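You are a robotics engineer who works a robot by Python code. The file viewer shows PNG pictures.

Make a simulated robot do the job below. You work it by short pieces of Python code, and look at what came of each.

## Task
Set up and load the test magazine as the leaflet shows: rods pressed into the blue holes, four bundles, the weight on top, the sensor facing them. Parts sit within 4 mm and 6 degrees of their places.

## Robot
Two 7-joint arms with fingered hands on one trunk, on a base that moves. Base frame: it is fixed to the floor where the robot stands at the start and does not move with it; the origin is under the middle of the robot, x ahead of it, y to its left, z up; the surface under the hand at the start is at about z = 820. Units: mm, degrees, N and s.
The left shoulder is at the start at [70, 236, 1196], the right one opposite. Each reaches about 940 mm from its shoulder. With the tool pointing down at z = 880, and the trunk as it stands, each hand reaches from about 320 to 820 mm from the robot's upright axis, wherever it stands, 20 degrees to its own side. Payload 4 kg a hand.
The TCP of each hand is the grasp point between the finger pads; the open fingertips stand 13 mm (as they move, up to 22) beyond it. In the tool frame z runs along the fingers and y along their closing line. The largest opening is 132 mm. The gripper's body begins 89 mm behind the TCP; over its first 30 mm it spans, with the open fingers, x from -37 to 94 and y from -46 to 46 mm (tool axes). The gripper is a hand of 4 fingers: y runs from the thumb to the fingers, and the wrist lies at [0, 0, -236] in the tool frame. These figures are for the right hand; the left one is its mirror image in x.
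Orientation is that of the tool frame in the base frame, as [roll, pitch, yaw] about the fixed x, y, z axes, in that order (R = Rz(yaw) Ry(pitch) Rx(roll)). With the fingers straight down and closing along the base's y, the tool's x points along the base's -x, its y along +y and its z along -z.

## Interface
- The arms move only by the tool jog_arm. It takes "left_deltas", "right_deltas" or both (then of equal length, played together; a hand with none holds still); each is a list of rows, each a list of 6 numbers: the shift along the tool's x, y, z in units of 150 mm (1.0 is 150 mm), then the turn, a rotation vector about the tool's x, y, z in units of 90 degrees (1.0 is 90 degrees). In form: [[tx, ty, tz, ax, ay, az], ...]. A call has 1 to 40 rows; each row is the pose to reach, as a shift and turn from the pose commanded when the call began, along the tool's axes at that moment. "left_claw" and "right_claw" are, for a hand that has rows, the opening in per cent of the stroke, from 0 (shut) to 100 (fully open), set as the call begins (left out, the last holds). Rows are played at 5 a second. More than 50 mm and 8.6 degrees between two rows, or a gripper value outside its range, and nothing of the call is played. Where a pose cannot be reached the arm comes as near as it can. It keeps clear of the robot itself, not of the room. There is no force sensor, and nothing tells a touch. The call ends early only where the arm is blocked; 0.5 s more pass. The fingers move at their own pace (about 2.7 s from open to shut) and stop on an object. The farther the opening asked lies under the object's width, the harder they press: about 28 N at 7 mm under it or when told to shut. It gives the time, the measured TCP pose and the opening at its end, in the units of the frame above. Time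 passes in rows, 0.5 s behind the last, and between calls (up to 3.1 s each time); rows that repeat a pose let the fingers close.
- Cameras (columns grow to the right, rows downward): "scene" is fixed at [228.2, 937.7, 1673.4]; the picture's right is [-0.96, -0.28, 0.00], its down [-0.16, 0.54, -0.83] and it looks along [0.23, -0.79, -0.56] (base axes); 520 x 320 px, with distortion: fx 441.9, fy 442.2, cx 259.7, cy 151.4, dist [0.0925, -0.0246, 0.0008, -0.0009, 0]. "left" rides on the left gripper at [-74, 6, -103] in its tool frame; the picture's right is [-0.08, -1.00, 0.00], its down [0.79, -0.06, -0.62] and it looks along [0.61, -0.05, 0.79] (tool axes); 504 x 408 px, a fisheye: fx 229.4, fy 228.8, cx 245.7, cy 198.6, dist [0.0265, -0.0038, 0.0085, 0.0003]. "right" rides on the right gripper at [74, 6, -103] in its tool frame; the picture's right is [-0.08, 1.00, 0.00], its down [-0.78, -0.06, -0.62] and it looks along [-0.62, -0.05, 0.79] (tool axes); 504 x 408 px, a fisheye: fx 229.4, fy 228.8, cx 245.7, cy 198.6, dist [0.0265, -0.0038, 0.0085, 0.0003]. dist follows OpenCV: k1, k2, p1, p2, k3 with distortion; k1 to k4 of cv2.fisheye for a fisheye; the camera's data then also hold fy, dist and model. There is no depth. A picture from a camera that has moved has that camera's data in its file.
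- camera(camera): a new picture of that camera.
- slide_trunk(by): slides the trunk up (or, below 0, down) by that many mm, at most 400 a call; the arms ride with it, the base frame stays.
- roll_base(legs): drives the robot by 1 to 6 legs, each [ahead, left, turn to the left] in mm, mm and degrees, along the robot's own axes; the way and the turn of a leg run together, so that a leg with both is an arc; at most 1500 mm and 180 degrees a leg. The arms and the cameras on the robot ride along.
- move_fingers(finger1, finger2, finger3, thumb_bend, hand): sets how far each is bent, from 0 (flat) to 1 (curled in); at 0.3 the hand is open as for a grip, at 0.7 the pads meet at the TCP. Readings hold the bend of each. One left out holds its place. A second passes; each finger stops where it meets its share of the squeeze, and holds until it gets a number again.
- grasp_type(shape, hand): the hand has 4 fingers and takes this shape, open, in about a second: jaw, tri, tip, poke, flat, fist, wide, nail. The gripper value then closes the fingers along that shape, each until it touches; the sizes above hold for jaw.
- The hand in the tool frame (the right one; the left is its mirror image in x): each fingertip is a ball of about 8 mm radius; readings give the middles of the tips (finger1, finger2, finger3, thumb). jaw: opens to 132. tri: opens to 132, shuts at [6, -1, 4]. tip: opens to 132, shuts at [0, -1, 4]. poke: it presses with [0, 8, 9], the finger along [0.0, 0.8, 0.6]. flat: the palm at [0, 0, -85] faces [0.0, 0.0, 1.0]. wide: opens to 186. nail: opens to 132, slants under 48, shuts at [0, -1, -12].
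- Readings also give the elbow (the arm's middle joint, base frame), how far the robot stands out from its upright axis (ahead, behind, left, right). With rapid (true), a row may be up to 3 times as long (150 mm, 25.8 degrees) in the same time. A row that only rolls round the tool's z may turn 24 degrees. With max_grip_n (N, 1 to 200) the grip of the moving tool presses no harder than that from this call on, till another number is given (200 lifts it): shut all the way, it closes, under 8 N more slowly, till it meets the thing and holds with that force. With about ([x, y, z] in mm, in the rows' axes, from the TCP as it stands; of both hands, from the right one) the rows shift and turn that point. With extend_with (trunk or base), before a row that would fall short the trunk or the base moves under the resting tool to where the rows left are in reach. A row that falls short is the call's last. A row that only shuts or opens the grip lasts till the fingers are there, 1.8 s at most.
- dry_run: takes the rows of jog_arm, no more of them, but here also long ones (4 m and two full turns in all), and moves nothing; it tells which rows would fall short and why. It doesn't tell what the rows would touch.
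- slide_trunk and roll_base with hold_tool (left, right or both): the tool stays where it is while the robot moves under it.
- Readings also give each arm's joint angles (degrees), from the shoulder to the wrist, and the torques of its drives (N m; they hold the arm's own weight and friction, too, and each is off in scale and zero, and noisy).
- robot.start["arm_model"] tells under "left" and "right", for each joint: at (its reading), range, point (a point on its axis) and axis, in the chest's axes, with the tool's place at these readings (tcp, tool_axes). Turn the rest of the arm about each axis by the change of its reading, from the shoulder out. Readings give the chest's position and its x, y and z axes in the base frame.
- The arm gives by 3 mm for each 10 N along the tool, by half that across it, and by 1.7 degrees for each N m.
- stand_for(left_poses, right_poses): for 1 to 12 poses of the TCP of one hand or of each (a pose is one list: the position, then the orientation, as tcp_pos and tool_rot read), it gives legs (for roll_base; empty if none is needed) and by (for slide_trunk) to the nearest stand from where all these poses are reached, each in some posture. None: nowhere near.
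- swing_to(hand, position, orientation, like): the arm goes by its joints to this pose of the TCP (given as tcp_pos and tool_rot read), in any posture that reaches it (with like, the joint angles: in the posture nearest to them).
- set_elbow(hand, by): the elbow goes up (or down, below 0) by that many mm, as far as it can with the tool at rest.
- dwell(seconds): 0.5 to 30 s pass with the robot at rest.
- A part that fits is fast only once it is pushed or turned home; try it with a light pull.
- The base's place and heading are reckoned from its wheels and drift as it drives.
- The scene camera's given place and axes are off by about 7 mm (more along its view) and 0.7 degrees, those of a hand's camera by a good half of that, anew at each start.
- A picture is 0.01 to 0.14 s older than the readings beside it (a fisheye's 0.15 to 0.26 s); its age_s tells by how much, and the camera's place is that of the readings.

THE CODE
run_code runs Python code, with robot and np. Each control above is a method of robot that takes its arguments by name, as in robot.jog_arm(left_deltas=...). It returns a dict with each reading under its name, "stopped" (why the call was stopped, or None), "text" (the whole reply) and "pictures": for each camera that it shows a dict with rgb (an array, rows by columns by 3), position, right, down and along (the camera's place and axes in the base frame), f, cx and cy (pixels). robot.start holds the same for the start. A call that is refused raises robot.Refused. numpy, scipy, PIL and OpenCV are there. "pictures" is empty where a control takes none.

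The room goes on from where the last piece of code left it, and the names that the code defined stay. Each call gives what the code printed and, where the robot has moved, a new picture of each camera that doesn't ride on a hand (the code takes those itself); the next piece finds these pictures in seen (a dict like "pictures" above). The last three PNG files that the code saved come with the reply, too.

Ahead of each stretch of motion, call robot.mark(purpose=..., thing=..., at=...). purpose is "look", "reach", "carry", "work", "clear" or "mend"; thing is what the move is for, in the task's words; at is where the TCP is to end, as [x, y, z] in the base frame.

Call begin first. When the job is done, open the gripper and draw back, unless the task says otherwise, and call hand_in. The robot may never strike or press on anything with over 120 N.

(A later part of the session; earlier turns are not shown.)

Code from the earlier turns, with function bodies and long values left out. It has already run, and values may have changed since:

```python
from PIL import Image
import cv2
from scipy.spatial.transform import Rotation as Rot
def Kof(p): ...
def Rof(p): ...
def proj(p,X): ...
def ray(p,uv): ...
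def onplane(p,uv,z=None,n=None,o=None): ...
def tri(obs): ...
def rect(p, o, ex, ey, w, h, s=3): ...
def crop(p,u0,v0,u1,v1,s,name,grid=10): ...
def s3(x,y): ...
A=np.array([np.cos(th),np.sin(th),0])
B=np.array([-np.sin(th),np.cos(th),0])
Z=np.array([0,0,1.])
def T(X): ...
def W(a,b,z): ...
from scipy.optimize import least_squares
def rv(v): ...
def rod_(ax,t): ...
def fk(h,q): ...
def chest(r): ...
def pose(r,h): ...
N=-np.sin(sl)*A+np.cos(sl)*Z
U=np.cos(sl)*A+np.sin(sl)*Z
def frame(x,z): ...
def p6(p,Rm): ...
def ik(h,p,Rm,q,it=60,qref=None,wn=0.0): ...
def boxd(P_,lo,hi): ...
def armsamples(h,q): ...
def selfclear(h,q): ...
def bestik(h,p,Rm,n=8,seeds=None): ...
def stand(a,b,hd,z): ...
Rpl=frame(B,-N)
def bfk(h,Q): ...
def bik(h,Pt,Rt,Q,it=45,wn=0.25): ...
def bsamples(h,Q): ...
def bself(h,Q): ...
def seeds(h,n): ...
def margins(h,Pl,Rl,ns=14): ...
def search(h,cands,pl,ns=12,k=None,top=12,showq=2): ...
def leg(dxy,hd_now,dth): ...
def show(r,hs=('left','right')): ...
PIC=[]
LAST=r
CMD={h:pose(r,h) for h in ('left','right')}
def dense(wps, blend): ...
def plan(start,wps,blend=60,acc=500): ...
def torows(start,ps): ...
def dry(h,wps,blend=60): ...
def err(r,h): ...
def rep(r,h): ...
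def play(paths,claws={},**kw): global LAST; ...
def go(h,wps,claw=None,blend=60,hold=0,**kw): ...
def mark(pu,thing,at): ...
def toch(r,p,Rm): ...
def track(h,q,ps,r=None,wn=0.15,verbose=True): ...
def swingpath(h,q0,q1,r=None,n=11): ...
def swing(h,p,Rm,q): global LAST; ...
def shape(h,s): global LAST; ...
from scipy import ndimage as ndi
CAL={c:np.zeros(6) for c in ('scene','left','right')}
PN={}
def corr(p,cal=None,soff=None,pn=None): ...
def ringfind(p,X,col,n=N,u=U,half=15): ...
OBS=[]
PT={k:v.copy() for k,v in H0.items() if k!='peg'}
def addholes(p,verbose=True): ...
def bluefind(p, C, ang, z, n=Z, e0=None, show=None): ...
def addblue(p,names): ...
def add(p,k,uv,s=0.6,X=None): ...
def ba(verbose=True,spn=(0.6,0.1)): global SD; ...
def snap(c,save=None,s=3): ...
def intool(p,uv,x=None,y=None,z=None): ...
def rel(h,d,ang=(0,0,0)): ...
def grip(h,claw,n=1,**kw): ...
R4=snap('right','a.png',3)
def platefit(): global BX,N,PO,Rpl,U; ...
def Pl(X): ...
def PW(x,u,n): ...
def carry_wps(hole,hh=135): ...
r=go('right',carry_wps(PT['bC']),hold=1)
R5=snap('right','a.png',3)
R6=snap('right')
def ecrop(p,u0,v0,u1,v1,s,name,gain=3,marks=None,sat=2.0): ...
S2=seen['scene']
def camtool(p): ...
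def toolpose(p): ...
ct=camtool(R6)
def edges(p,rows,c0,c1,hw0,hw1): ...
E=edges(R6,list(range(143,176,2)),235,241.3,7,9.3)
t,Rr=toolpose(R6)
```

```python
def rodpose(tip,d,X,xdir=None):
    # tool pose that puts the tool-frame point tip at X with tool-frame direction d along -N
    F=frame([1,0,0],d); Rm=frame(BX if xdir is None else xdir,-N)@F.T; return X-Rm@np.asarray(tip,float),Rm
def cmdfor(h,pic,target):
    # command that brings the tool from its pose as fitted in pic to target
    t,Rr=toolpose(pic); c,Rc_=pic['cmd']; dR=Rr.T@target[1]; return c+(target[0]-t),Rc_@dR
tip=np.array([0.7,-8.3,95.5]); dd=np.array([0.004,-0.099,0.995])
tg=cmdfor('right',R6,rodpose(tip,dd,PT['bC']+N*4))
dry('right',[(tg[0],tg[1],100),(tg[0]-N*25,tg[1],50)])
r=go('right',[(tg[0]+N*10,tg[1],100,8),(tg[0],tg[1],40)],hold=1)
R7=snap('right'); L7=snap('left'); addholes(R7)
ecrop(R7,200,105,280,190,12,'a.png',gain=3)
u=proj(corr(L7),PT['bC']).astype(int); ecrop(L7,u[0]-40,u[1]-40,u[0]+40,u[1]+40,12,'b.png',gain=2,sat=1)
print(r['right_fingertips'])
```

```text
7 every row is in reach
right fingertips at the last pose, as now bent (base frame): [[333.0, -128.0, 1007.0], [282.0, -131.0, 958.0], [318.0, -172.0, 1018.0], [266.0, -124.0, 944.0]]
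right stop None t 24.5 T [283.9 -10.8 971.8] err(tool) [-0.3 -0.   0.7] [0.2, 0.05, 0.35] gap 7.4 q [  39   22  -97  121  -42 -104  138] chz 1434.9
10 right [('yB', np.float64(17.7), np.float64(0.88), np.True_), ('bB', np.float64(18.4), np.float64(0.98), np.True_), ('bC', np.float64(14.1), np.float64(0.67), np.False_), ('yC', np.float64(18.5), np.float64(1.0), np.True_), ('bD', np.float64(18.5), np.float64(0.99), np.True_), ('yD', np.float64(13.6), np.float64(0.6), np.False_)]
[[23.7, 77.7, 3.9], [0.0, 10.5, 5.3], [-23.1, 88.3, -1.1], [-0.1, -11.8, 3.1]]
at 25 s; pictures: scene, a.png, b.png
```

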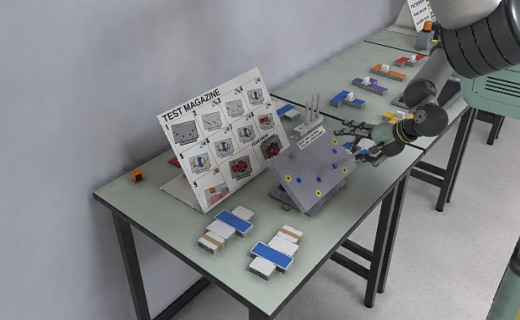

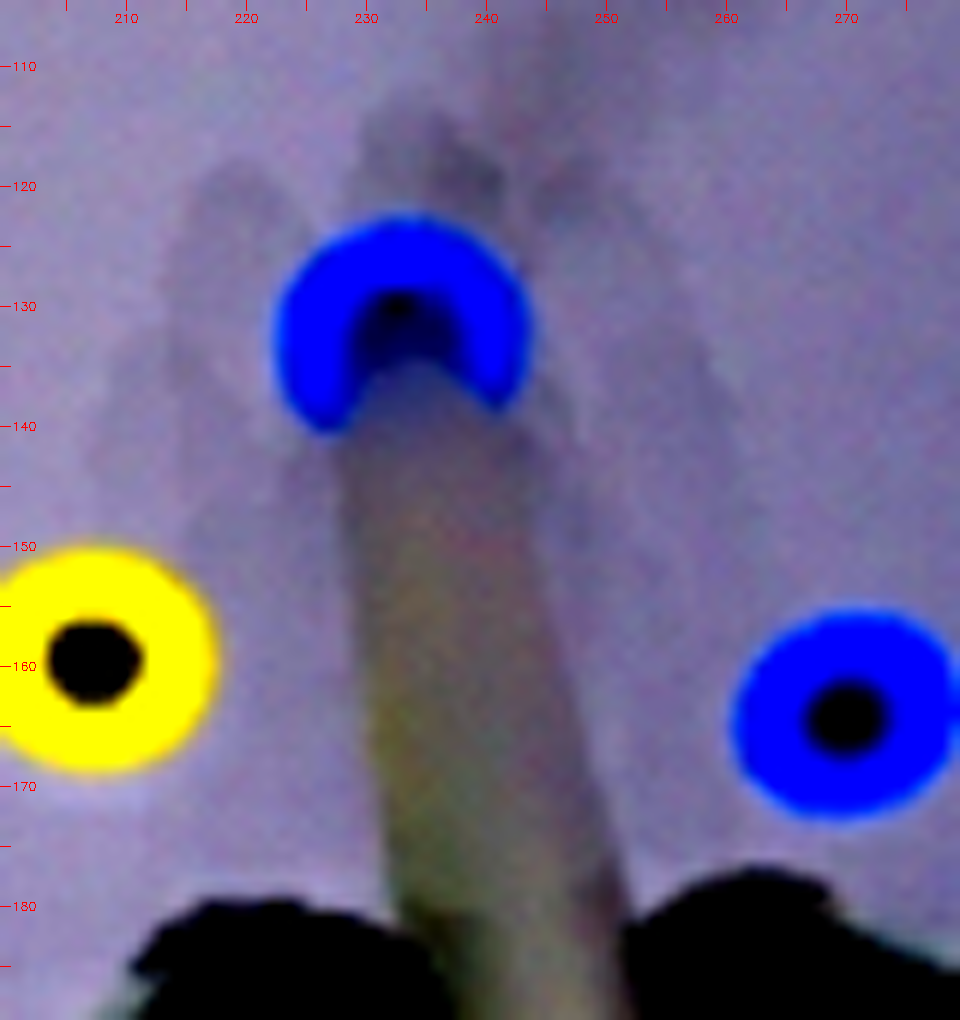

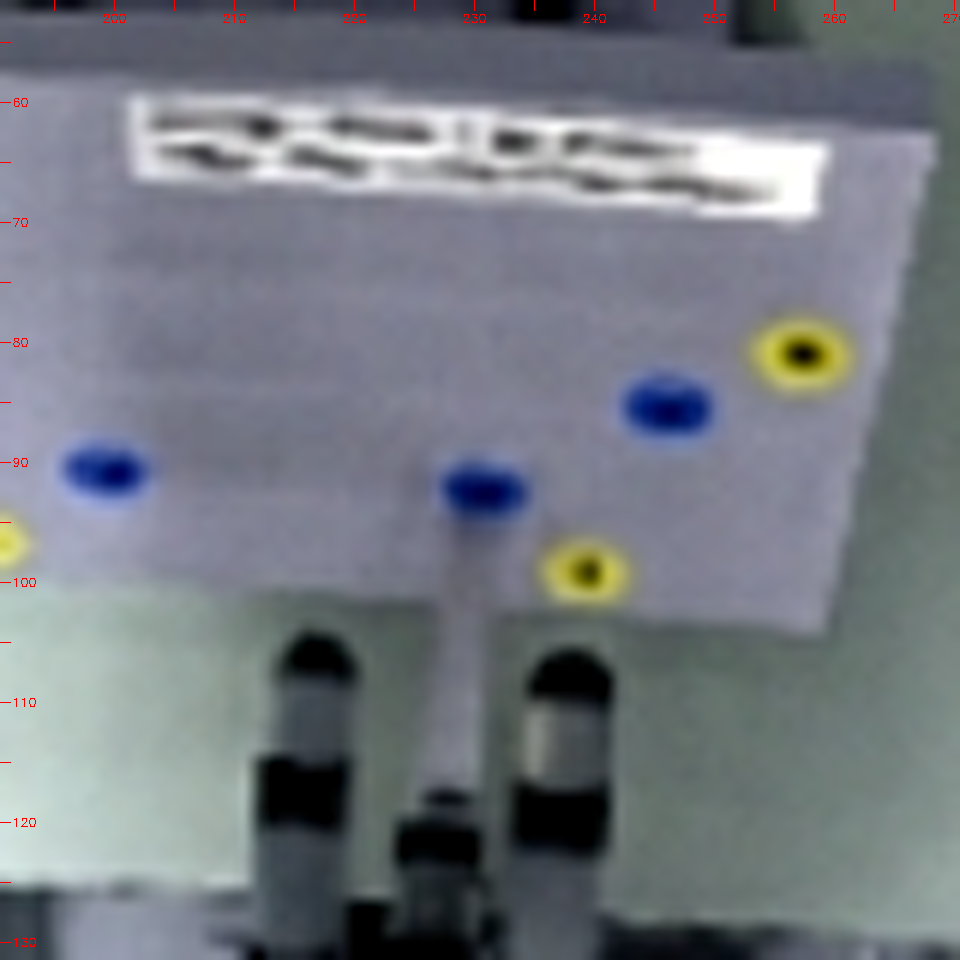

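```python
def ringfit(p,k,X0=None):
    q=corr(p); X=np.array(PT[k] if X0 is None else X0,float); col=k[0]
    im=p['rgb'].astype(np.float32); s=(im[...,2]-im[...,0]) if col=='b' else ((im[...,0]+im[...,1])/2-im[...,2])
    an=np.linspace(0,2*np.pi,72,endpoint=False); D=np.cos(an)[:,None]*BX+np.sin(an)[:,None]*U; rr=np.arange(5,14.01,0.25)
    for it in range(4):
        uv=proj(q,X+D[:,None]*rr[None,:,None]).astype(np.float32)
        inside=(uv[...,0]>1).all(1)&(uv[...,1]>1).all(1)&(uv[...,0]<s.shape[1]-2).all(1)&(uv[...,1]<s.shape[0]-2).all(1)
        pr=ndi.map_coordinates(s,[uv[...,1],uv[...,0]],order=1); hi=pr.max(1); lo=pr[:,-1]; ok=inside&(hi-lo>0.7*np.percentile(hi-lo,80))&(hi-lo>15)
        re=np.full(72,np.nan)
        for i in np.nonzero(ok)[0]:
            m=(hi[i]+lo[i])/2; j=np.nonzero(pr[i]>m)[0][-1]; re[i]=rr[j]+0.25*(pr[i,j]-m)/(pr[i,j]-pr[i,j+1])
        ok&=~np.isnan(re)
        if ok.sum()<36: return None
        M=np.c_[np.cos(an),np.sin(an),np.ones(72)][ok]; y=re[ok]; w=np.ones(len(y))
        for _ in range(6):
            c=np.linalg.lstsq(np.vstack([M*w[:,None],[0,0,1.5]]),np.r_[y*w,9.4*1.5],rcond=None)[0]; e=y-M@c; w=1/np.sqrt(1+(e/0.25)**2)
        X=X+c[0]*BX+c[1]*U
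    return proj(q,X),c[2],ok.sum(),np.median(abs(e))
def addholes(p,skip=(),verbose=True):
    out=[]; OBS[:]=[o for o in OBS if not(o[0]==p['id'] and o[1][0] in 'yb' and len(o[1])==2)]
    for k in ['yA','bA','yB','bB','bC','yC','bD','yD']:
        if k in skip: continue
        f=ringfit(p,k)
        if f is None or not 8.6<f[1]<10.8 or f[3]>0.35: continue
        out.append(f'{k} r{f[1]:.1f} n{f[2]} e{f[3]:.2f}'); OBS.append((p['id'],k,f[0],0.15 if f[2]>66 else 0.3))
    if verbose: print(p['id'],p['cam'],out)
addholes(R6); addholes(R7); addholes(L7); ba(); platefit()
t,Rr=toolpose(R7); print('pin in plate rel hole',Pl(t+Rr@tip)-Pl(PT['bC']),'dir',Pl(PO+Rr@dd).round(4).tolist())
def axisview(p,k,ex,name=None,h0=-5,h1=110,s=8):
    im=rect(corr(p),PT[k]-ex*20+N*h0,ex,N,40,h1-h0,s)
    return im
im=axisview(L7,'bC',BX); f=im.astype(float); f=np.clip((f-np.median(f))*3+128,0,255).astype(np.uint8); f[:,160]=(255,0,0)
im2=axisview(R7,'bC',U); g=im2.astype(float); g=np.clip((g-np.median(g))*3+128,0,255).astype(np.uint8); g[:,160]=(255,0,0)
Image.fromarray(np.hstack([f,g])).save('a.png')
def rodcentre(im,hs,h0=-5,s=8):
    lab=cv2.cvtColor(im,cv2.COLOR_RGB2LAB).astype(float); out=[]
    for h in hs:
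        j=int((h-h0)*s); pr=ndi.gaussian_filter1d(lab[j-20:j+20].mean(0),3,axis=0); g=np.linalg.norm(np.gradient(pr,axis=0)*[1,2,2],axis=1)
        a=160-80+np.argmax(g[80:140]); b=180+np.argmax(g[180:240]); out.append((h,round(((a+b)/2+0.5)/s-20,2),round((b-a)/s,1)))
    return out
print(rodcentre(im,[20,30,40,50,60,70])); print(rodcentre(im2,[20,30,40,50,60,70]))
```

```text
9 right ['yB r9.4 n57 e0.04', 'bB r9.4 n72 e0.03', 'bC r9.4 n72 e0.07', 'yC r9.4 n72 e0.05', 'bD r9.4 n72 e0.07', 'yD r9.5 n72 e0.10']
10 right ['yB r9.3 n45 e0.02', 'bB r9.2 n72 e0.03', 'bC r9.3 n50 e0.06', 'yC r9.3 n72 e0.04', 'bD r9.3 n72 e0.05']
11 left ['yA r9.5 n72 e0.08', 'bA r9.7 n68 e0.13', 'yB r9.6 n62 e0.15', 'bB r9.7 n64 e0.15', 'bC r9.7 n60 e0.15', 'yC r9.6 n64 e0.12', 'bD r9.7 n55 e0.23', 'yD r9.7 n72 e0.09']
scene [-0.27, 2.39, 9.44, 0.19, -0.05, 0.33] [3.81, 3.66, 4.6, 0.16, 0.16, 0.2]
left [0.7, 2.11, -3.19, 0.06, 0.42, 0.01] [1.39, 1.68, 1.34, 0.16, 0.15, 0.13]
right [1.85, -4.56, 0.52, 0.52, 0.61, 0.33] [0.86, 1.09, 1.42, 0.14, 0.1, 0.13]
stands {0: [3.24, -2.13, 0.1]}
rms {0: 0.39, 1: 0.32, 2: 0.38, 3: 0.45, 4: 0.57, 5: 0.25, 6: 0.27, 7: 0.32, 9: 0.31, 10: 0.32, 11: 0.24}
bad []
N [-0.6475, 0.005, 0.762] slope 40.36 BX [0.0086, 1.0, 0.0008] PO [377.1  42.9 920.2]
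{'yA': [117.77, 21.8, 0.03], 'bA': [92.16, 0.04, -0.03], 'yB': [62.07, -62.06, -0.01], 'bB': [30.11, -34.31, 0.03], 'bC': [-53.91, -34.33, -0.02], 'yC': [-78.05, -62.23, 0.05], 'bD': [-92.16, -0.04, -0.17], 'yD': [-117.96, 22.07, 0.12]}
pin in plate rel hole [-0.1 -0.8  4.1] dir [0.0015, -0.0002, -0.9999]
[(20, np.float64(-2.19), np.float64(15.5)), (30, np.float64(1.06), np.float64(14.0)), (40, np.float64(1.56), np.float64(9.8)), (50, np.float64(0.81), np.float64(10.5)), (60, np.float64(1.0), np.float64(11.9)), (70, np.float64(0.31), np.float64(11.5))]
[(20, np.float64(0.81), np.float64(14.2)), (30, np.float64(1.31), np.float64(15.0)), (40, np.float64(0.0), np.float64(12.1)), (50, np.float64(-0.06), np.float64(12.5)), (60, np.float64(0.31), np.float64(12.2)), (70, np.float64(0.38), np.float64(12.1))]
at 25 s; pictures: a.png
```

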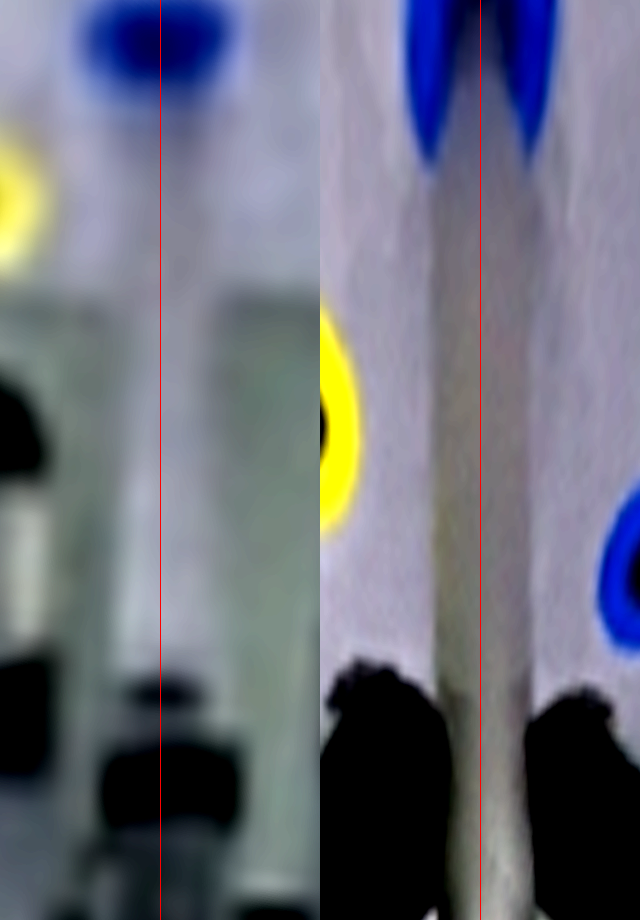

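```python
mark('work','rod',PT['bC']+N*80)
def tq(r,h): return np.array(r[h+'_joint torques'])
def force(r,r0,h):
    q=np.array(r[h+'_joint angles']); t,Rr,pts,axs=fk(h,q); c,Rb=chest(r)
    J=np.cross(axs,(t+Rr[:,2]*20)-pts)/1000
    f=np.linalg.lstsq(J,tq(r,h)-tq(r0,h),rcond=None)[0]; return Pl(PO+Rb@f)
r0=LAST; c,Rc_=CMD['right']
r=go('right',[(c-BX*0.5-N*1,Rc_,25,0.5),(c-BX*0.5-N*8.5,Rc_,20)],hold=1)
print('F',force(r,r0,'right'),r['right_fingertips'],Pl(pose(r,'right')[0]))
R8=snap('right'); addholes(R8,skip=('bC',)); ecrop(R8,200,105,290,245,7,'a.png',gain=2.5,sat=1.2)
```

```text
right stop None t 25.6 T [287.6 -11.2 966.8] err(tool) [-0.2 -0.3 -1.7] [0.0, -0.08, -0.07] gap 7.4 q [  40   22  -98  120  -42 -103  140] chz 1434.9
F [-0.6  0.6 -0.9] [[23.7, 77.7, 3.9], [0.0, 10.5, 5.3], [-23.1, 88.3, -1.1], [-0.1, -11.8, 3.1]] [-54.9 -37.6  93.2]
12 right ['yB r9.4 n40 e0.01', 'bB r9.4 n72 e0.03', 'yC r9.4 n72 e0.04', 'bD r9.4 n72 e0.04']
at 26 s; pictures: scene, a.png
```

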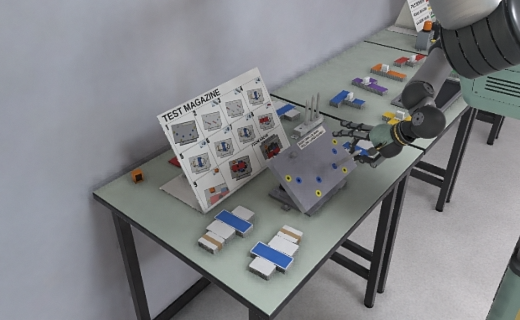

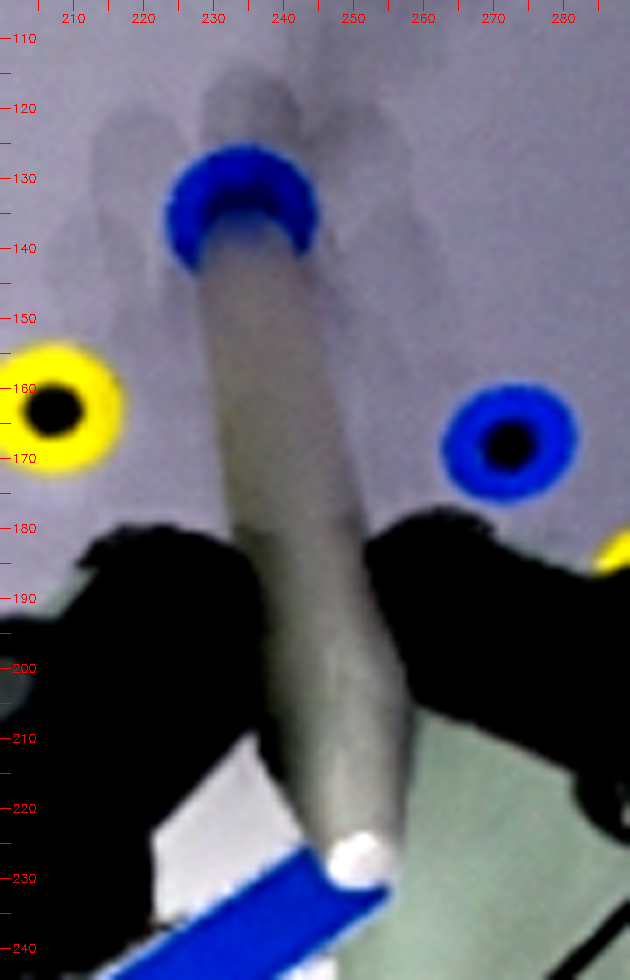

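```python
def pnp(p,skip=()):
    addholes(p,skip,verbose=False); ob=[o for o in OBS if o[0]==p['id'] and o[1] in PT]
    X=np.array([PT[o[1]] for o in ob]); uv=np.array([o[2] for o in ob]); w=np.array([1/o[3] for o in ob])
    f=lambda x: np.r_[((proj(corr(p,pn=x),X)-uv)*w[:,None]).ravel(),x/np.array([1,1,1,.12,.12,.12])]
    s=least_squares(f,np.zeros(6)); PN[p['id']]=s.x; t,Rr=toolpose(p)
    print(p['id'],'n',len(ob),'pn',s.x.round(2).tolist(),'cost',round(s.cost,1),'tool',Pl(t),'cmd',Pl(p['cmd'][0]),'read',Pl(pose(p['r'],p['cam'])[0]))
    return t,Rr
for p in (R6,R7,R8): pnp(p)
```

```text
9 n 6 pn [0.55, -1.06, 0.98, 0.04, 0.05, 0.0] cost 1.5 tool [-55.3 -32.2 134.9] cmd [-55.1 -33.  136. ] read [-55.6 -32.  134.1]
10 n 6 pn [-0.21, 1.02, -1.21, -0.05, 0.03, -0.02] cost 1.8 tool [-54.4 -36.5 100.5] cmd [-54.2 -37.2 100.1] read [-54.5 -37.2  99.4]
12 n 5 pn [0.05, -0.13, 0.16, 0.01, 0.04, -0.04] cost 0.2 tool [-55.4 -37.   90.8] cmd [-54.7 -37.2  91.6] read [-54.9 -37.6  93.2]
at 26 s; pictures: none, as the robot has not moved
```

```python
r0=LAST; c,Rc_=CMD['right']
r=go('right',[(c-N*17.5,Rc_,20)],hold=1)
print('F',force(r,r0,'right'),r['right_fingertips'],tq(r,'right')-tq(r0,'right'))
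R9=snap('right'); pnp(R9); ecrop(R9,200,105,290,255,7,'a.png',gain=2.5,sat=1.2)
```

```text
right stop None t 27.6 T [296.5 -10.  955.5] err(tool) [ 1.2 -0.5 -4.9] [-0.1, 0.06, -0.07] gap 8.3 q [  42   21 -100  117  -43 -100  142] chz 1436.9
F [  3.1   0.3 -12.6] [[23.7, 77.7, 3.9], [-0.3, 11.4, 4.3], [-23.1, 88.3, -1.1], [-0.1, -11.8, 3.1]] [ 1.1  0.9  0.5 -3.6  0.1  0.4  0. ]
13 n 4 pn [-1.22, -0.71, 0.29, 0.03, -0.04, -0.03] cost 1.3 tool [-54.8 -37.8  76.8] cmd [-54.7 -37.2  74.1] read [-53.6 -38.2  78.9]
at 28 s; pictures: scene, a.png
```

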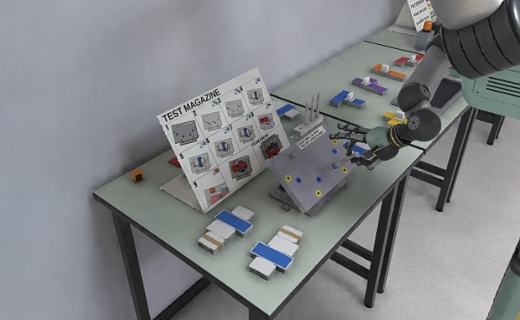

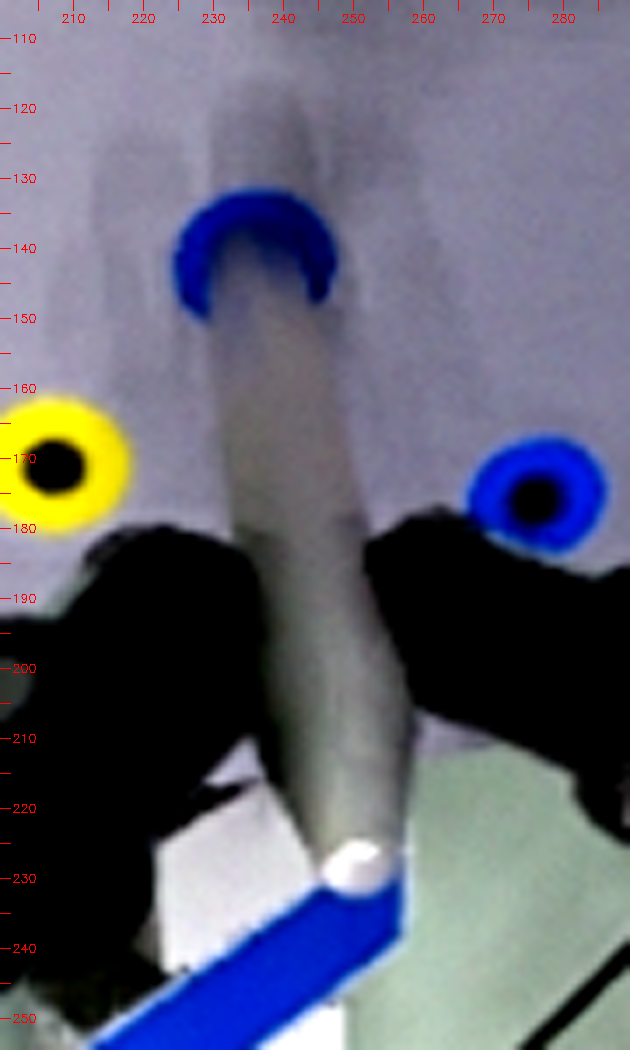

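```python
c,Rc_=CMD['right']
r=go('right',[(c-N*5,Rc_,15)],hold=1)
print('F',force(r,r0,'right'),r['right_fingertips'],tq(r,'right')-tq(r0,'right'))
R10=snap('right'); pnp(R10); ecrop(R10,200,105,290,255,7,'a.png',gain=2.5,sat=1.2)
a=[]
for p in (R9,R10):
    a.append(rect(corr(p),PT['bC']+BX*14-U*14,U,-BX,28,36,16))
a=np.hstack(a).astype(float); Image.fromarray(np.clip((a-60)*2.5+90,0,255).astype(np.uint8)).save('b.png')
```

```text
right stop None t 28.7 T [296.6 -10.  954.6] err(tool) [ 1.1 -0.5 -9.1] [0.0, 0.2, -0.07] gap 8.8 q [  43   21 -100  117  -43 -100  143] chz 1435.2
F [  4.1   0.6 -21.2] [[23.7, 77.7, 3.9], [-0.3, 11.4, 4.3], [-23.1, 88.3, -1.1], [0.3, -10.6, 1.8]] [ 2.3  2.2  0.3 -6.2  0.   0.8  0.1]
14 n 5 pn [0.14, -0.99, 1.99, 0.04, 0.06, -0.04] cost 3.2 tool [-54.1 -37.9  76. ] cmd [-54.7 -37.2  69.1] read [-53.6 -38.6  78.1]
at 29 s; pictures: scene, a.png, b.png
```

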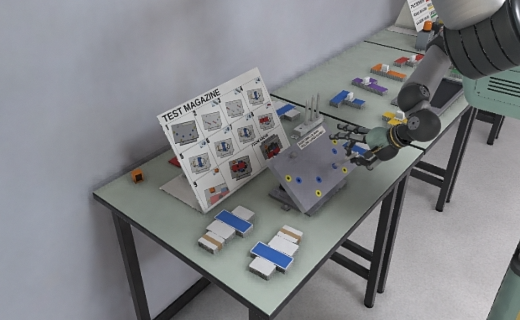

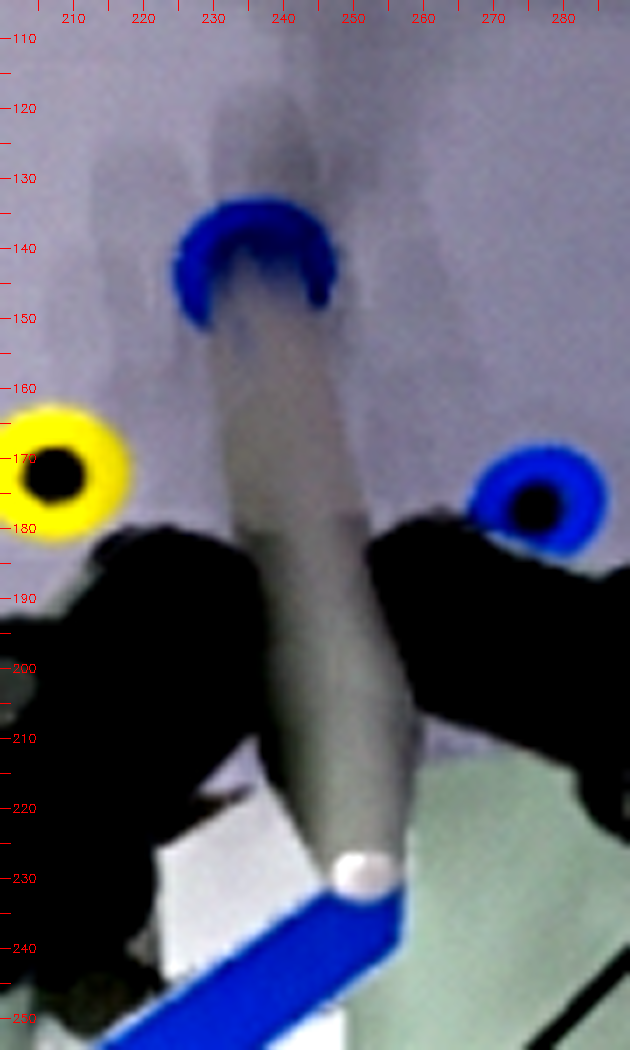

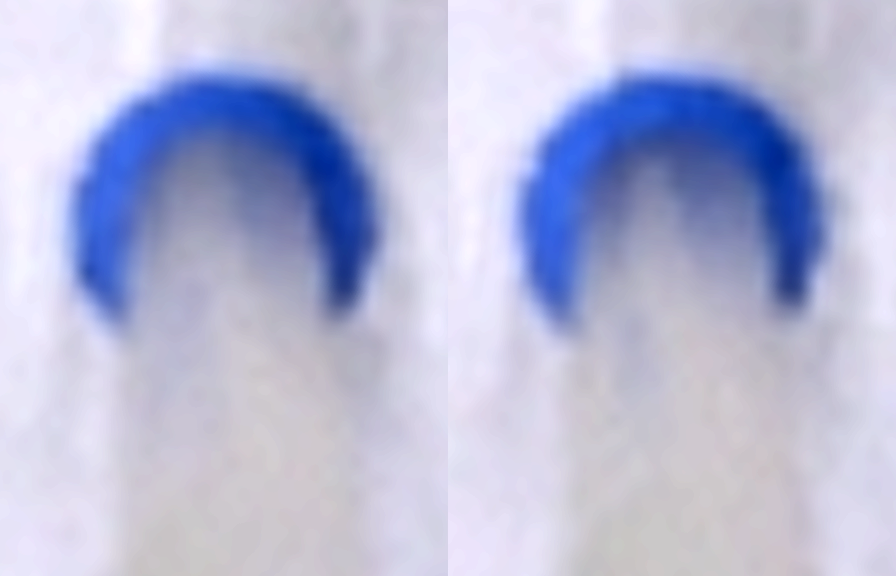

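```python
c,Rc_=CMD['right']
r=go('right',[(c+N*13.5,Rc_,25)],hold=1)
print('F',force(r,r0,'right'),r['right_fingertips'],tq(r,'right')-tq(r0,'right'))
R11=snap('right'); pnp(R11); ecrop(R11,200,105,290,255,7,'a.png',gain=2.5,sat=1.2)
def ringview(ps,k,name):
    a=np.hstack([rect(corr(p),PT[k]+BX*14-U*14,U,-BX,28,36,16) for p in ps]).astype(float); Image.fromarray(np.clip((a-60)*2.5+90,0,255).astype(np.uint8)).save(name)
ringview([R9,R10,R11],'bC','b.png')
```

```text
right stop None t 30.2 T [296.4 -10.9 957.2] err(tool) [ 0.2 -0.1  2.4] [0.1, -0.22, -0.22] gap 7.9 q [  42   21 -100  118  -42 -101  141] chz 1434.8
F [1.4 0.4 4.7] [[23.7, 77.7, 3.9], [0.1, 10.8, 4.7], [-23.1, 88.3, -1.1], [0.4, -11.4, 2.6]] [-0.1 -2.1 -0.   1.7  0.2 -0.3 -0. ]
15 n 4 pn [-0.38, -1.09, 2.06, 0.04, 0.0, -0.02] cost 3.4 tool [-55.5 -36.6  77.5] cmd [-54.7 -37.2  82.6] read [-54.5 -37.1  80.2]
at 30 s; pictures: scene, a.png, b.png
```

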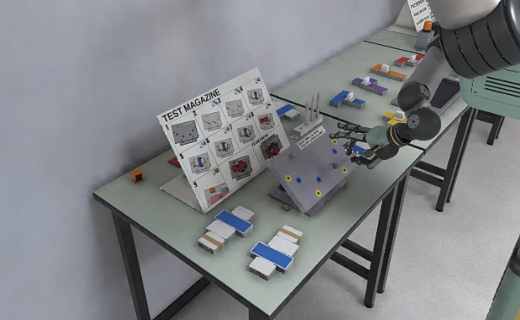

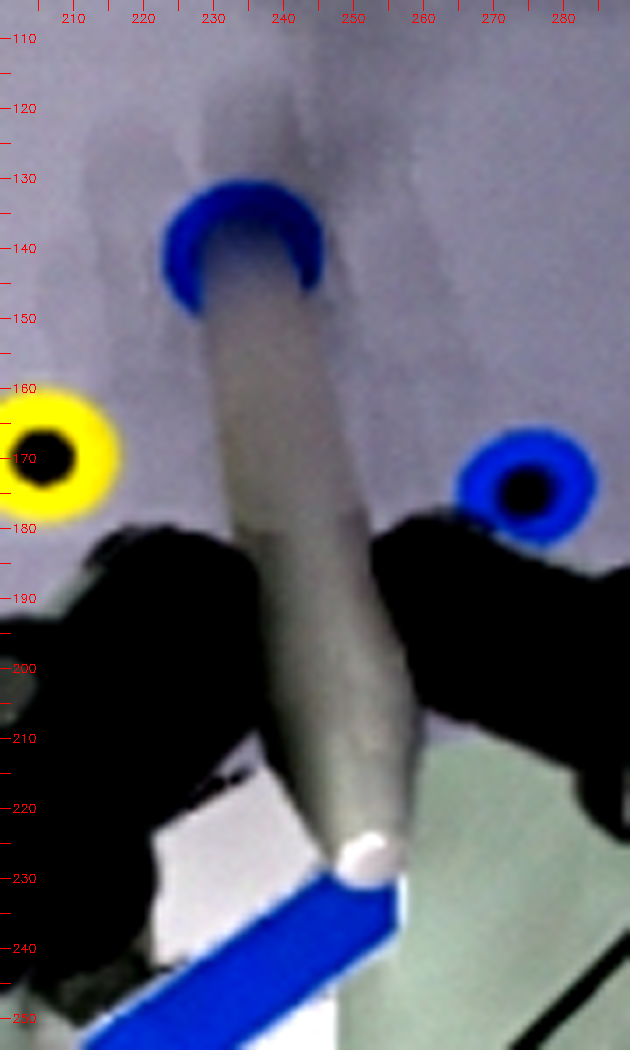

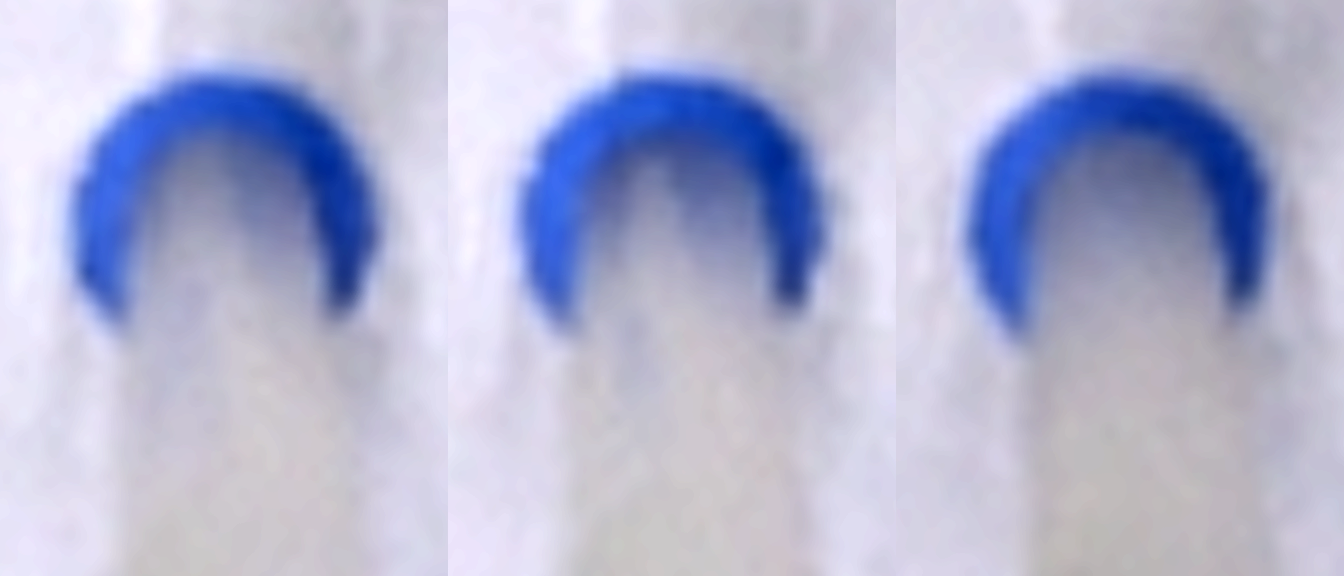

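```python
dd=np.array([0.0,-0.099,0.995]); dd/=np.linalg.norm(dd)
def rackpose(k):
    F=frame([1,0,0],dd); Rm=frame(B,-Z)@F.T
    top=np.array([0.6,0.8,4.2])-dd*28.5
    return PT[k]-Rm@top,Rm
def release_rod():
    c,Rc_=CMD['right']; mark('clear','rod',c+N*55)
    return play({'right':[(c-N*2,Rc_),(c-N*2.5,Rc_),(c-N*2.5,Rc_)]},{'right':25})
def to_rack(k):
    c,Rc_=CMD['right']; g,Rg=rackpose(k); mark('reach','rod',g); b=T(g)[1]
    return go('right',[(c+N*60,Rc_,150,20),(W(320,-100,1075),frame(B,-N-0.2*Z),240,90),(W(490,b*0.6-80,1060),frame(B,-Z+0.25*A),240,90),(g+Z*65,Rg,240,25),(g,Rg,110)])
for k in ('r1','r2','r3','r4'): print(k,T(PT[k]))
r=release_rod(); print(r['right_fingertips'])
if r['right_finger_gap']>16:
    r=to_rack('r2'); print(r['right_fingertips'])
    R12=snap('right'); q=corr(R12); ecrop(R12,180,110,310,300,6,'a.png',gain=2,sat=1,marks=[proj(q,PT[k]-Z*d) for k in ('r2','r3') for d in (0,101)])
```

```text
r1 [ 604.  -204.6  945.6]
r2 [ 604.  -240.6  945.1]
r3 [ 603.3 -276.9  944.9]
r4 [ 603.  -313.   944.7]
right stop None t 31.3 T [296.  -11.1 955.8] err(tool) [ 0.  -1.2  0.6] [0.0, -0.01, -0.14] gap 24.0 q [  42   21 -100  118  -42 -101  142] chz 1434.8
[[22.5, 84.9, -0.2], [0.1, 19.5, 4.9], [-23.7, 90.6, -2.0], [0.2, -20.6, 2.7]]
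right stop None t 35.5 T [ 603.6 -240.8  919.5] err(tool) [0.4 0.7 1.3] [-0.12, 0.33, -0.27] gap 33.2 q [ 35   0   0  58   9 -87  -9] chz 1433.7
[[23.2, 102.8, -11.8], [-0.2, 24.6, 5.3], [-22.9, 102.6, -11.7], [-0.2, -25.7, 3.7]]
at 35 s; pictures: scene, a.png
```

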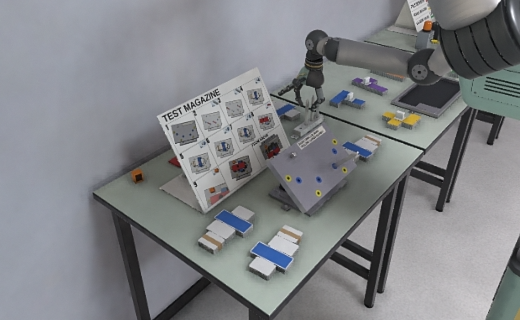

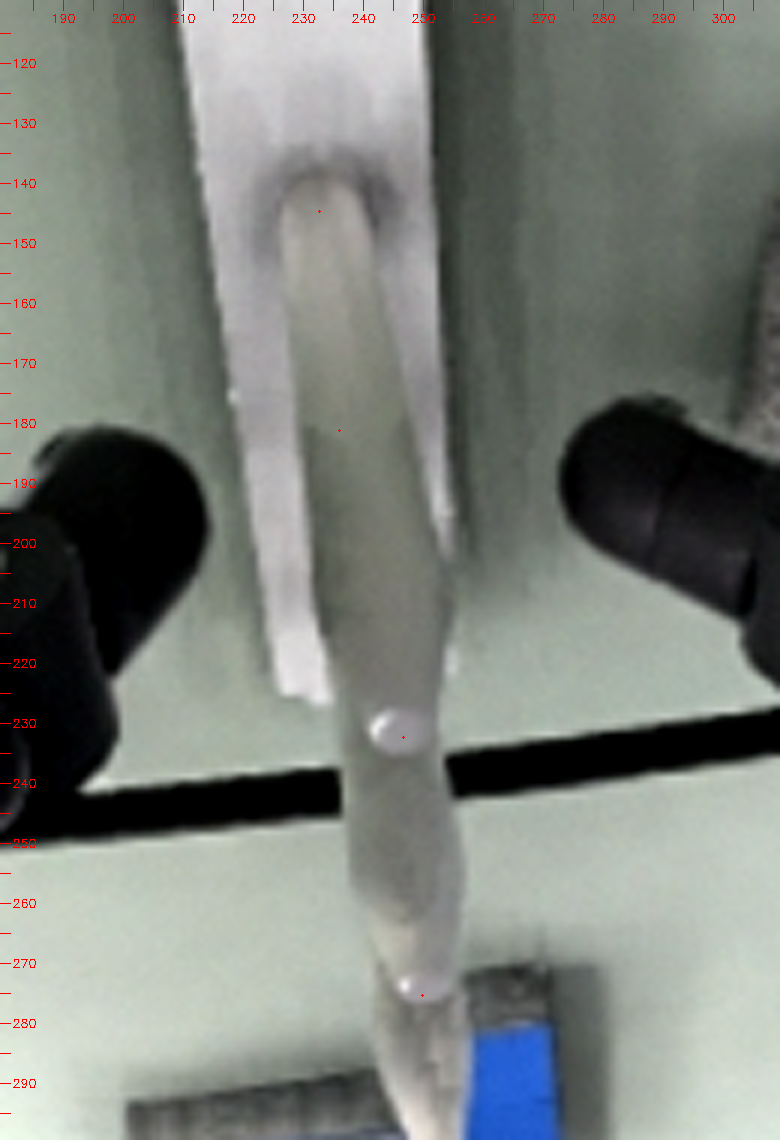

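```python
add(R12,'r2',(246.0,231.3),0.4); add(R12,'r3',(249.8,274.0),0.5); addblue(R12,['B3']); ba(False); platefit()
def rodintool(p,top,sh,L=101.):
    ct=camtool(p); r1=ray(ct,top); r2=ray(ct,sh); c=ct['position']
    # rod parallel to tool y-z plane: same x at both ends, length L
    f=lambda x: np.linalg.norm((c+r1*(x-c[0])/r1[0])-(c+r2*(x-c[0])/r2[0]))
    print('  x from length',round(c[0]-c[0]*L/f(0),2),'at x=0.6:',(c+r1*(0.6-c[0])/r1[0]),(c+r2*(0.6-c[0])/r2[0]))
rodintool(R4,(244.7,228.7),(241,141.7)); rodintool(R6,(250.3,227.8),(234.7,141.3)); rodintool(R12,(246,231.3),(233.5,145.5))
t,Rr=toolpose(R12); print(Rr.T@(PT['r2']-t),Rr.T@(PT['r2']-Z*101-t))
t,Rr=toolpose(R4); print(Rr.T@(PT['r1']-t),Rr.T@(PT['r1']-Z*101-t))
```

```text
16 B3 [ 386.2 -216.1  838. ] 37.3 98.5 0.94
N [-0.6463, 0.004, 0.7631] slope 40.26 BX [0.0085, 1.0, 0.0019] PO [376.1  43.4 920.4]
{'yA': [117.84, 21.76, 0.03], 'bA': [92.21, -0.0, -0.04], 'yB': [62.11, -62.09, -0.02], 'bB': [30.16, -34.31, 0.05], 'bC': [-53.94, -34.38, -0.04], 'yC': [-78.09, -62.3, 0.05], 'bD': [-92.21, 0.0, -0.1], 'yD': [-118.0, 22.04, 0.07]}
  x from length 2.12 at x=0.6: [  0.6   1.4 -23.6] [ 0.6 -0.8 79.4]
  x from length 3.61 at x=0.6: [  0.6   4.1 -23.3] [ 0.6 -6.2 81.3]
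  x from length -1.37 at x=0.6: [  0.6   2.  -25.4] [ 0.6 -7.  72.7]
[  0.4   2.1 -25.2] [ 0.  -7.7 75.3]
[  0.7  -1.5 -24.7] [ 0.4 -1.5 76.3]
at 35 s; pictures: none, as the robot has not moved
```

```python
p_,R__=rel('right',[-0.4,-1.9,0])
r=play({'right':[(p_,R__)]*4},{'right':0}); print(r['right_fingertips'])
R13=snap('right'); ecrop(R13,200,120,290,250,8,'a.png',gain=2,sat=1)
```

```text
right stop None t 36.8 T [ 601.5 -241.3  920.9] err(tool) [ 0.3  0.7 -0.3] [-0.12, 0.32, -0.17] gap 8.0 q [ 34   0   0  58   9 -87  -9] chz 1433.7
[[23.2, 102.8, -11.8], [0.1, 12.0, 5.5], [-22.9, 102.6, -11.7], [0.1, -13.4, 3.9]]
at 37 s; pictures: scene, a.png
```

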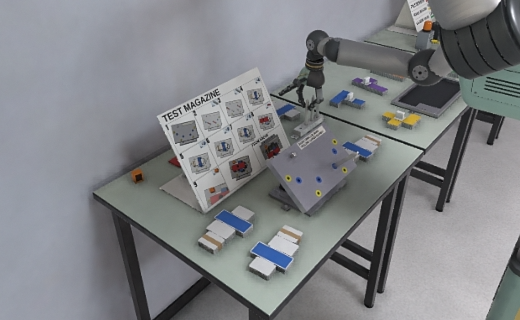

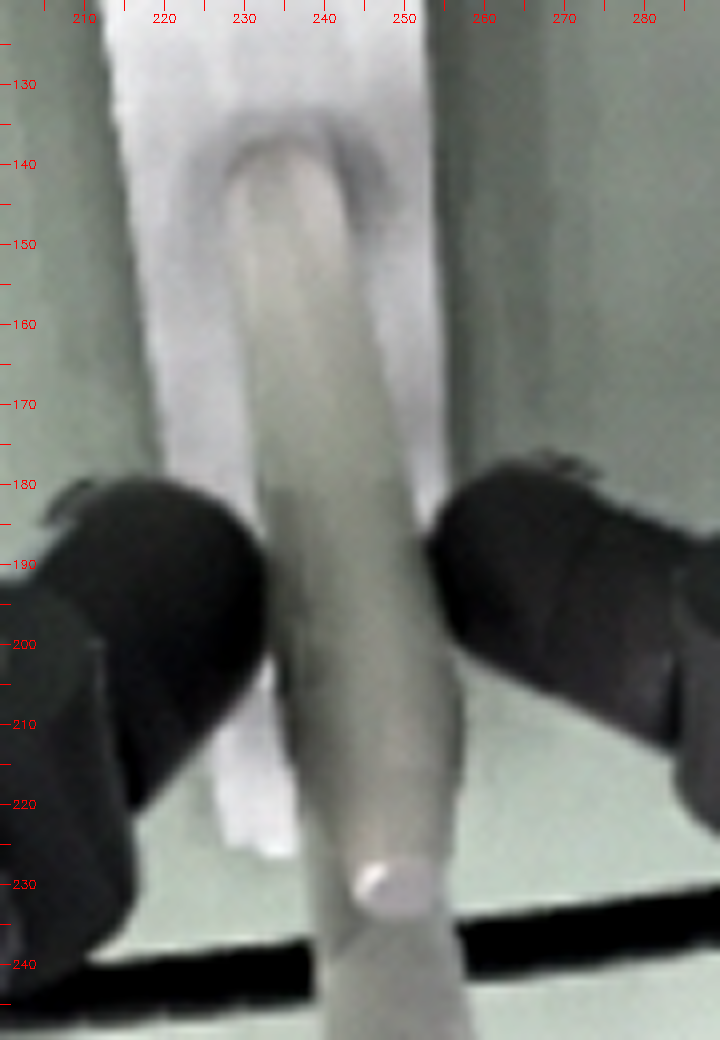

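```python
def carry_rod(k,tip,d,gap=8):
    p0,R0=CMD['right']; b=T(p0)[1]; g,Rg=rodpose(tip,d,PT[k]+N*gap); x=Pl(g)[0]
    w=[(p0+Z*55,R0,110,16),(W(490,b*0.5-90,1070),frame(B,-Z+0.3*A),240,90)]
    if k=='bD': w+=[(PW(-125,40,165),frame(B,-N-0.1*Z),240,70)]
    else: w+=[(PW(-120,50,160),frame(B,-N-0.1*Z),240,70),(PW(x-40,35,150),Rg,240,50)]
    w+=[(g+N*28,Rg,200,18),(g,Rg,80)]
    return w
tip=np.array([0.6,-7.6,92.5])
w=carry_rod('bB',tip,dd); ps=plan(CMD['right'],w)
print([tuple(Pl(p+Rm@tip).astype(int)) for p,Rm in ps][6:]); dry('right',w+[(w[-1][0]-N*33,w[-1][1])])
```

```text
[(np.int64(-241), np.int64(131), np.int64(-43)), (np.int64(-220), np.int64(115), np.int64(-17)), (np.int64(-195), np.int64(96), np.int64(3)), (np.int64(-171), np.int64(77), np.int64(23)), (np.int64(-146), np.int64(58), np.int64(44)), (np.int64(-114), np.int64(43), np.int64(59)), (np.int64(-75), np.int64(37), np.int64(63)), (np.int64(-34), np.int64(35), np.int64(59)), (np.int64(-1), np.int64(16), np.int64(51)), (np.int64(18), np.int64(-13), np.int64(42)), (np.int64(28), np.int64(-32), np.int64(31)), (np.int64(30), np.int64(-34), np.int64(16)), (np.int64(30), np.int64(-34), np.int64(8))]
21 every row is in reach
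right fingertips at the last pose, as now bent (base frame): [[377.0, -56.0, 1031.0], [321.0, -56.0, 954.0], [358.0, -98.0, 1031.0], [303.0, -49.0, 936.0]]
at 37 s; pictures: scene
```

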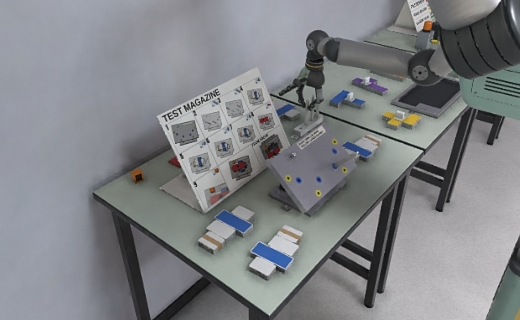

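```python
def check_rod(k,skip=(),left=True):
    p=snap('right'); pnp(p,skip); ims=[]
    im2=axisview(p,k,U); hs=[25,32,39,46,53,60,67,74]
    c2=np.array(rodcentre(im2,hs),float); print('u',c2.T.tolist()); ims=[im2]
    if left:
        l=snap('left'); addholes(l,skip,verbose=False); PN[l['id']]=PN[L7['id']]
        ob=[o for o in OBS if o[0]==l['id']]; X=np.array([PT[o[1]] for o in ob]); uv=np.array([o[2] for o in ob])
        s=least_squares(lambda x: np.r_[((proj(corr(l,pn=x),X)-uv)/0.2).ravel(),x/np.array([1,1,1,.12,.12,.12])],np.zeros(6)); PN[l['id']]=s.x
        im=axisview(l,k,BX); print('x',np.array(rodcentre(im,hs),float).T.tolist()); ims=[im,im2]
    out=[]
    for im in ims:
        f=im.astype(float); f=np.clip((f-np.median(f))*3+128,0,255).astype(np.uint8); f[:,160]=(255,0,0); out.append(f)
    Image.fromarray(np.hstack(out)).save('b.png')
    ecrop(p,205,112,275,242,9,'a.png',gain=2.5,sat=1.2)
    return p
mark('carry','rod',PT['bB']+N*78)
r=go('right',w,hold=1); print(r['right_fingertips'])
R14=check_rod('bB',skip=('bC',))
```

```text
right stop None t 41.0 T [283.3  72.9 973.6] err(tool) [-0.7 -0.8  0.1] [0.45, -0.3, -0.0] gap 8.7 q [  39    9  -98  111  -29 -105  127] chz 1434.1
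[[22.1, 86.8, 0.5], [0.2, 10.0, 3.8], [-22.5, 77.6, 3.4], [0.2, -11.2, 2.2]]
18 n 6 pn [-0.62, 1.35, -2.9, -0.1, -0.02, 0.04] cost 6.9 tool [ 30.  -35.4 103.3] cmd [ 29.6 -35.9 100.8] read [ 28.9 -36.7 100.7]
u [[25.0, 32.0, 39.0, 46.0, 53.0, 60.0, 67.0, 74.0], [-1.25, 0.06, -0.69, -0.44, -0.56, -2.06, -1.62, -1.88], [12.4, 14.2, 13.0, 12.5, 12.2, 9.2, 8.9, 8.9]]
x [[25.0, 32.0, 39.0, 46.0, 53.0, 60.0, 67.0, 74.0], [1.06, 1.12, 0.81, -1.19, -3.19, -1.75, 1.56, -3.38], [9.8, 11.9, 11.0, 17.5, 13.2, 16.4, 10.5, 13.1]]
at 41 s; pictures: scene, b.png, a.png
```

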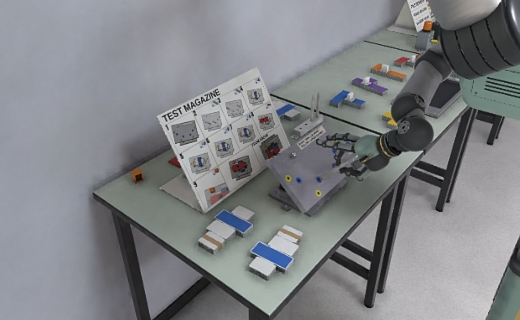

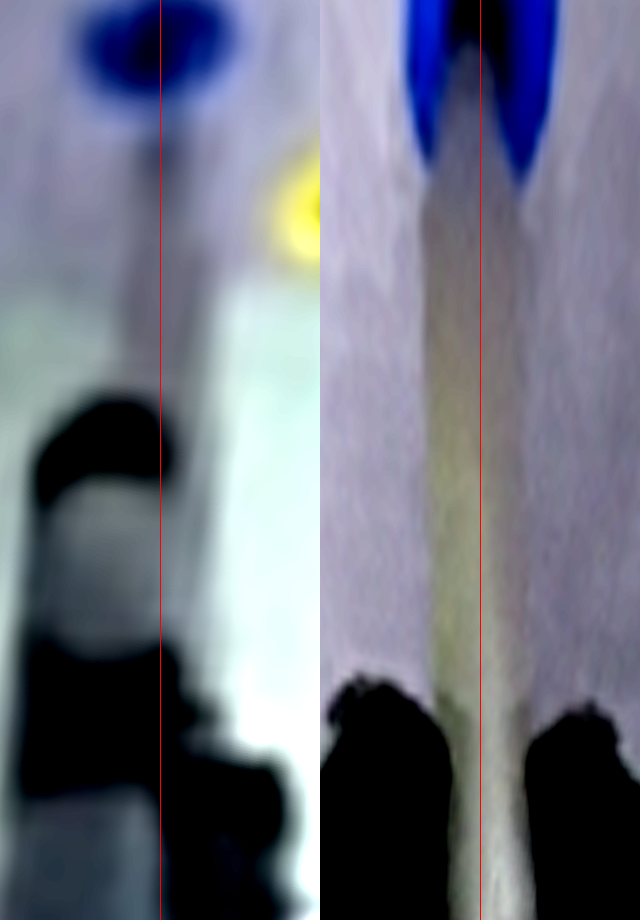

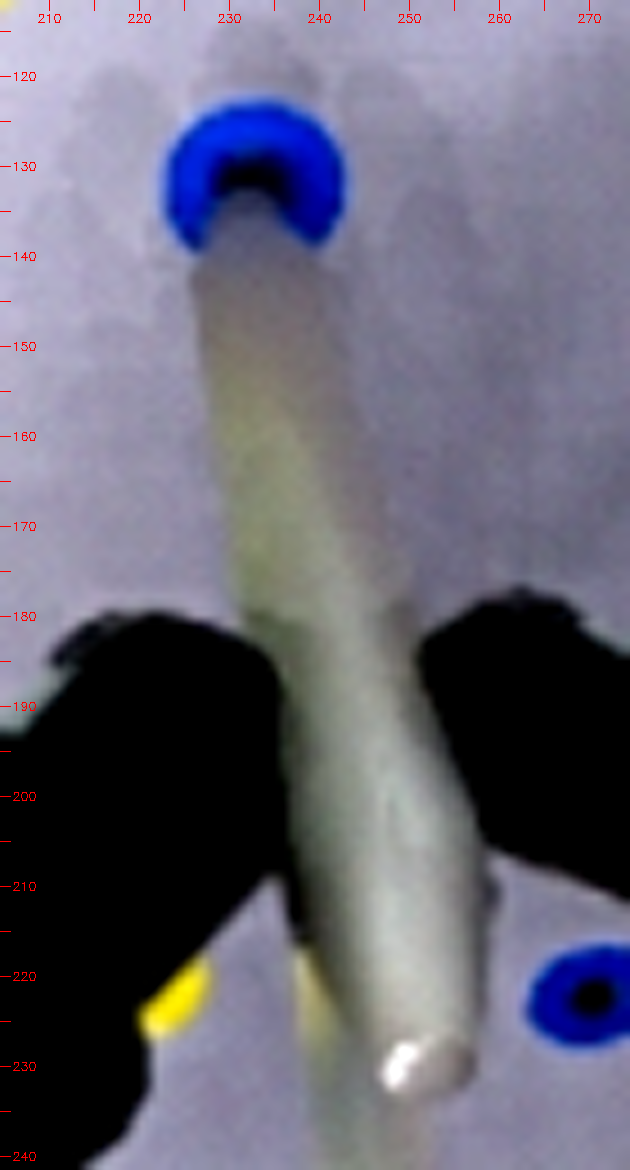

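```python
def feed(k,dx,du,dn,skip=()):
    global r0
    mark('work','rod',PT[k]+N*78); r0=LAST; c,Rc_=CMD['right']; c=c+BX*dx+U*du
    r=go('right',[(c-N*1.5,Rc_,30,1),(c-N*dn,Rc_,25)],hold=1); F=force(r,r0,'right'); print('F',F)
    p=snap('right'); t,Rr=pnp(p,skip); return F,p
F,R15=feed('bB',-0.3,1.2,13,skip=('bC',))
ecrop(R15,205,112,275,242,9,'a.png',gain=2.5,sat=1.2)
```

```text
right stop None t 42.2 T [293.   73.4 965.6] err(tool) [ 0.2  0.3 -0.5] [0.45, -0.3, -0.0] gap 8.7 q [  40    9  -99  109  -29 -103  128] chz 1435.0
F [-1.   0.5 -2.2]
20 n 6 pn [0.18, -0.68, 0.15, 0.06, -0.03, 0.05] cost 1.6 tool [ 29.6 -34.4  87.7] cmd [ 29.3 -34.7  87.8] read [ 29.4 -34.5  88.3]
at 42 s; pictures: scene, a.png
```

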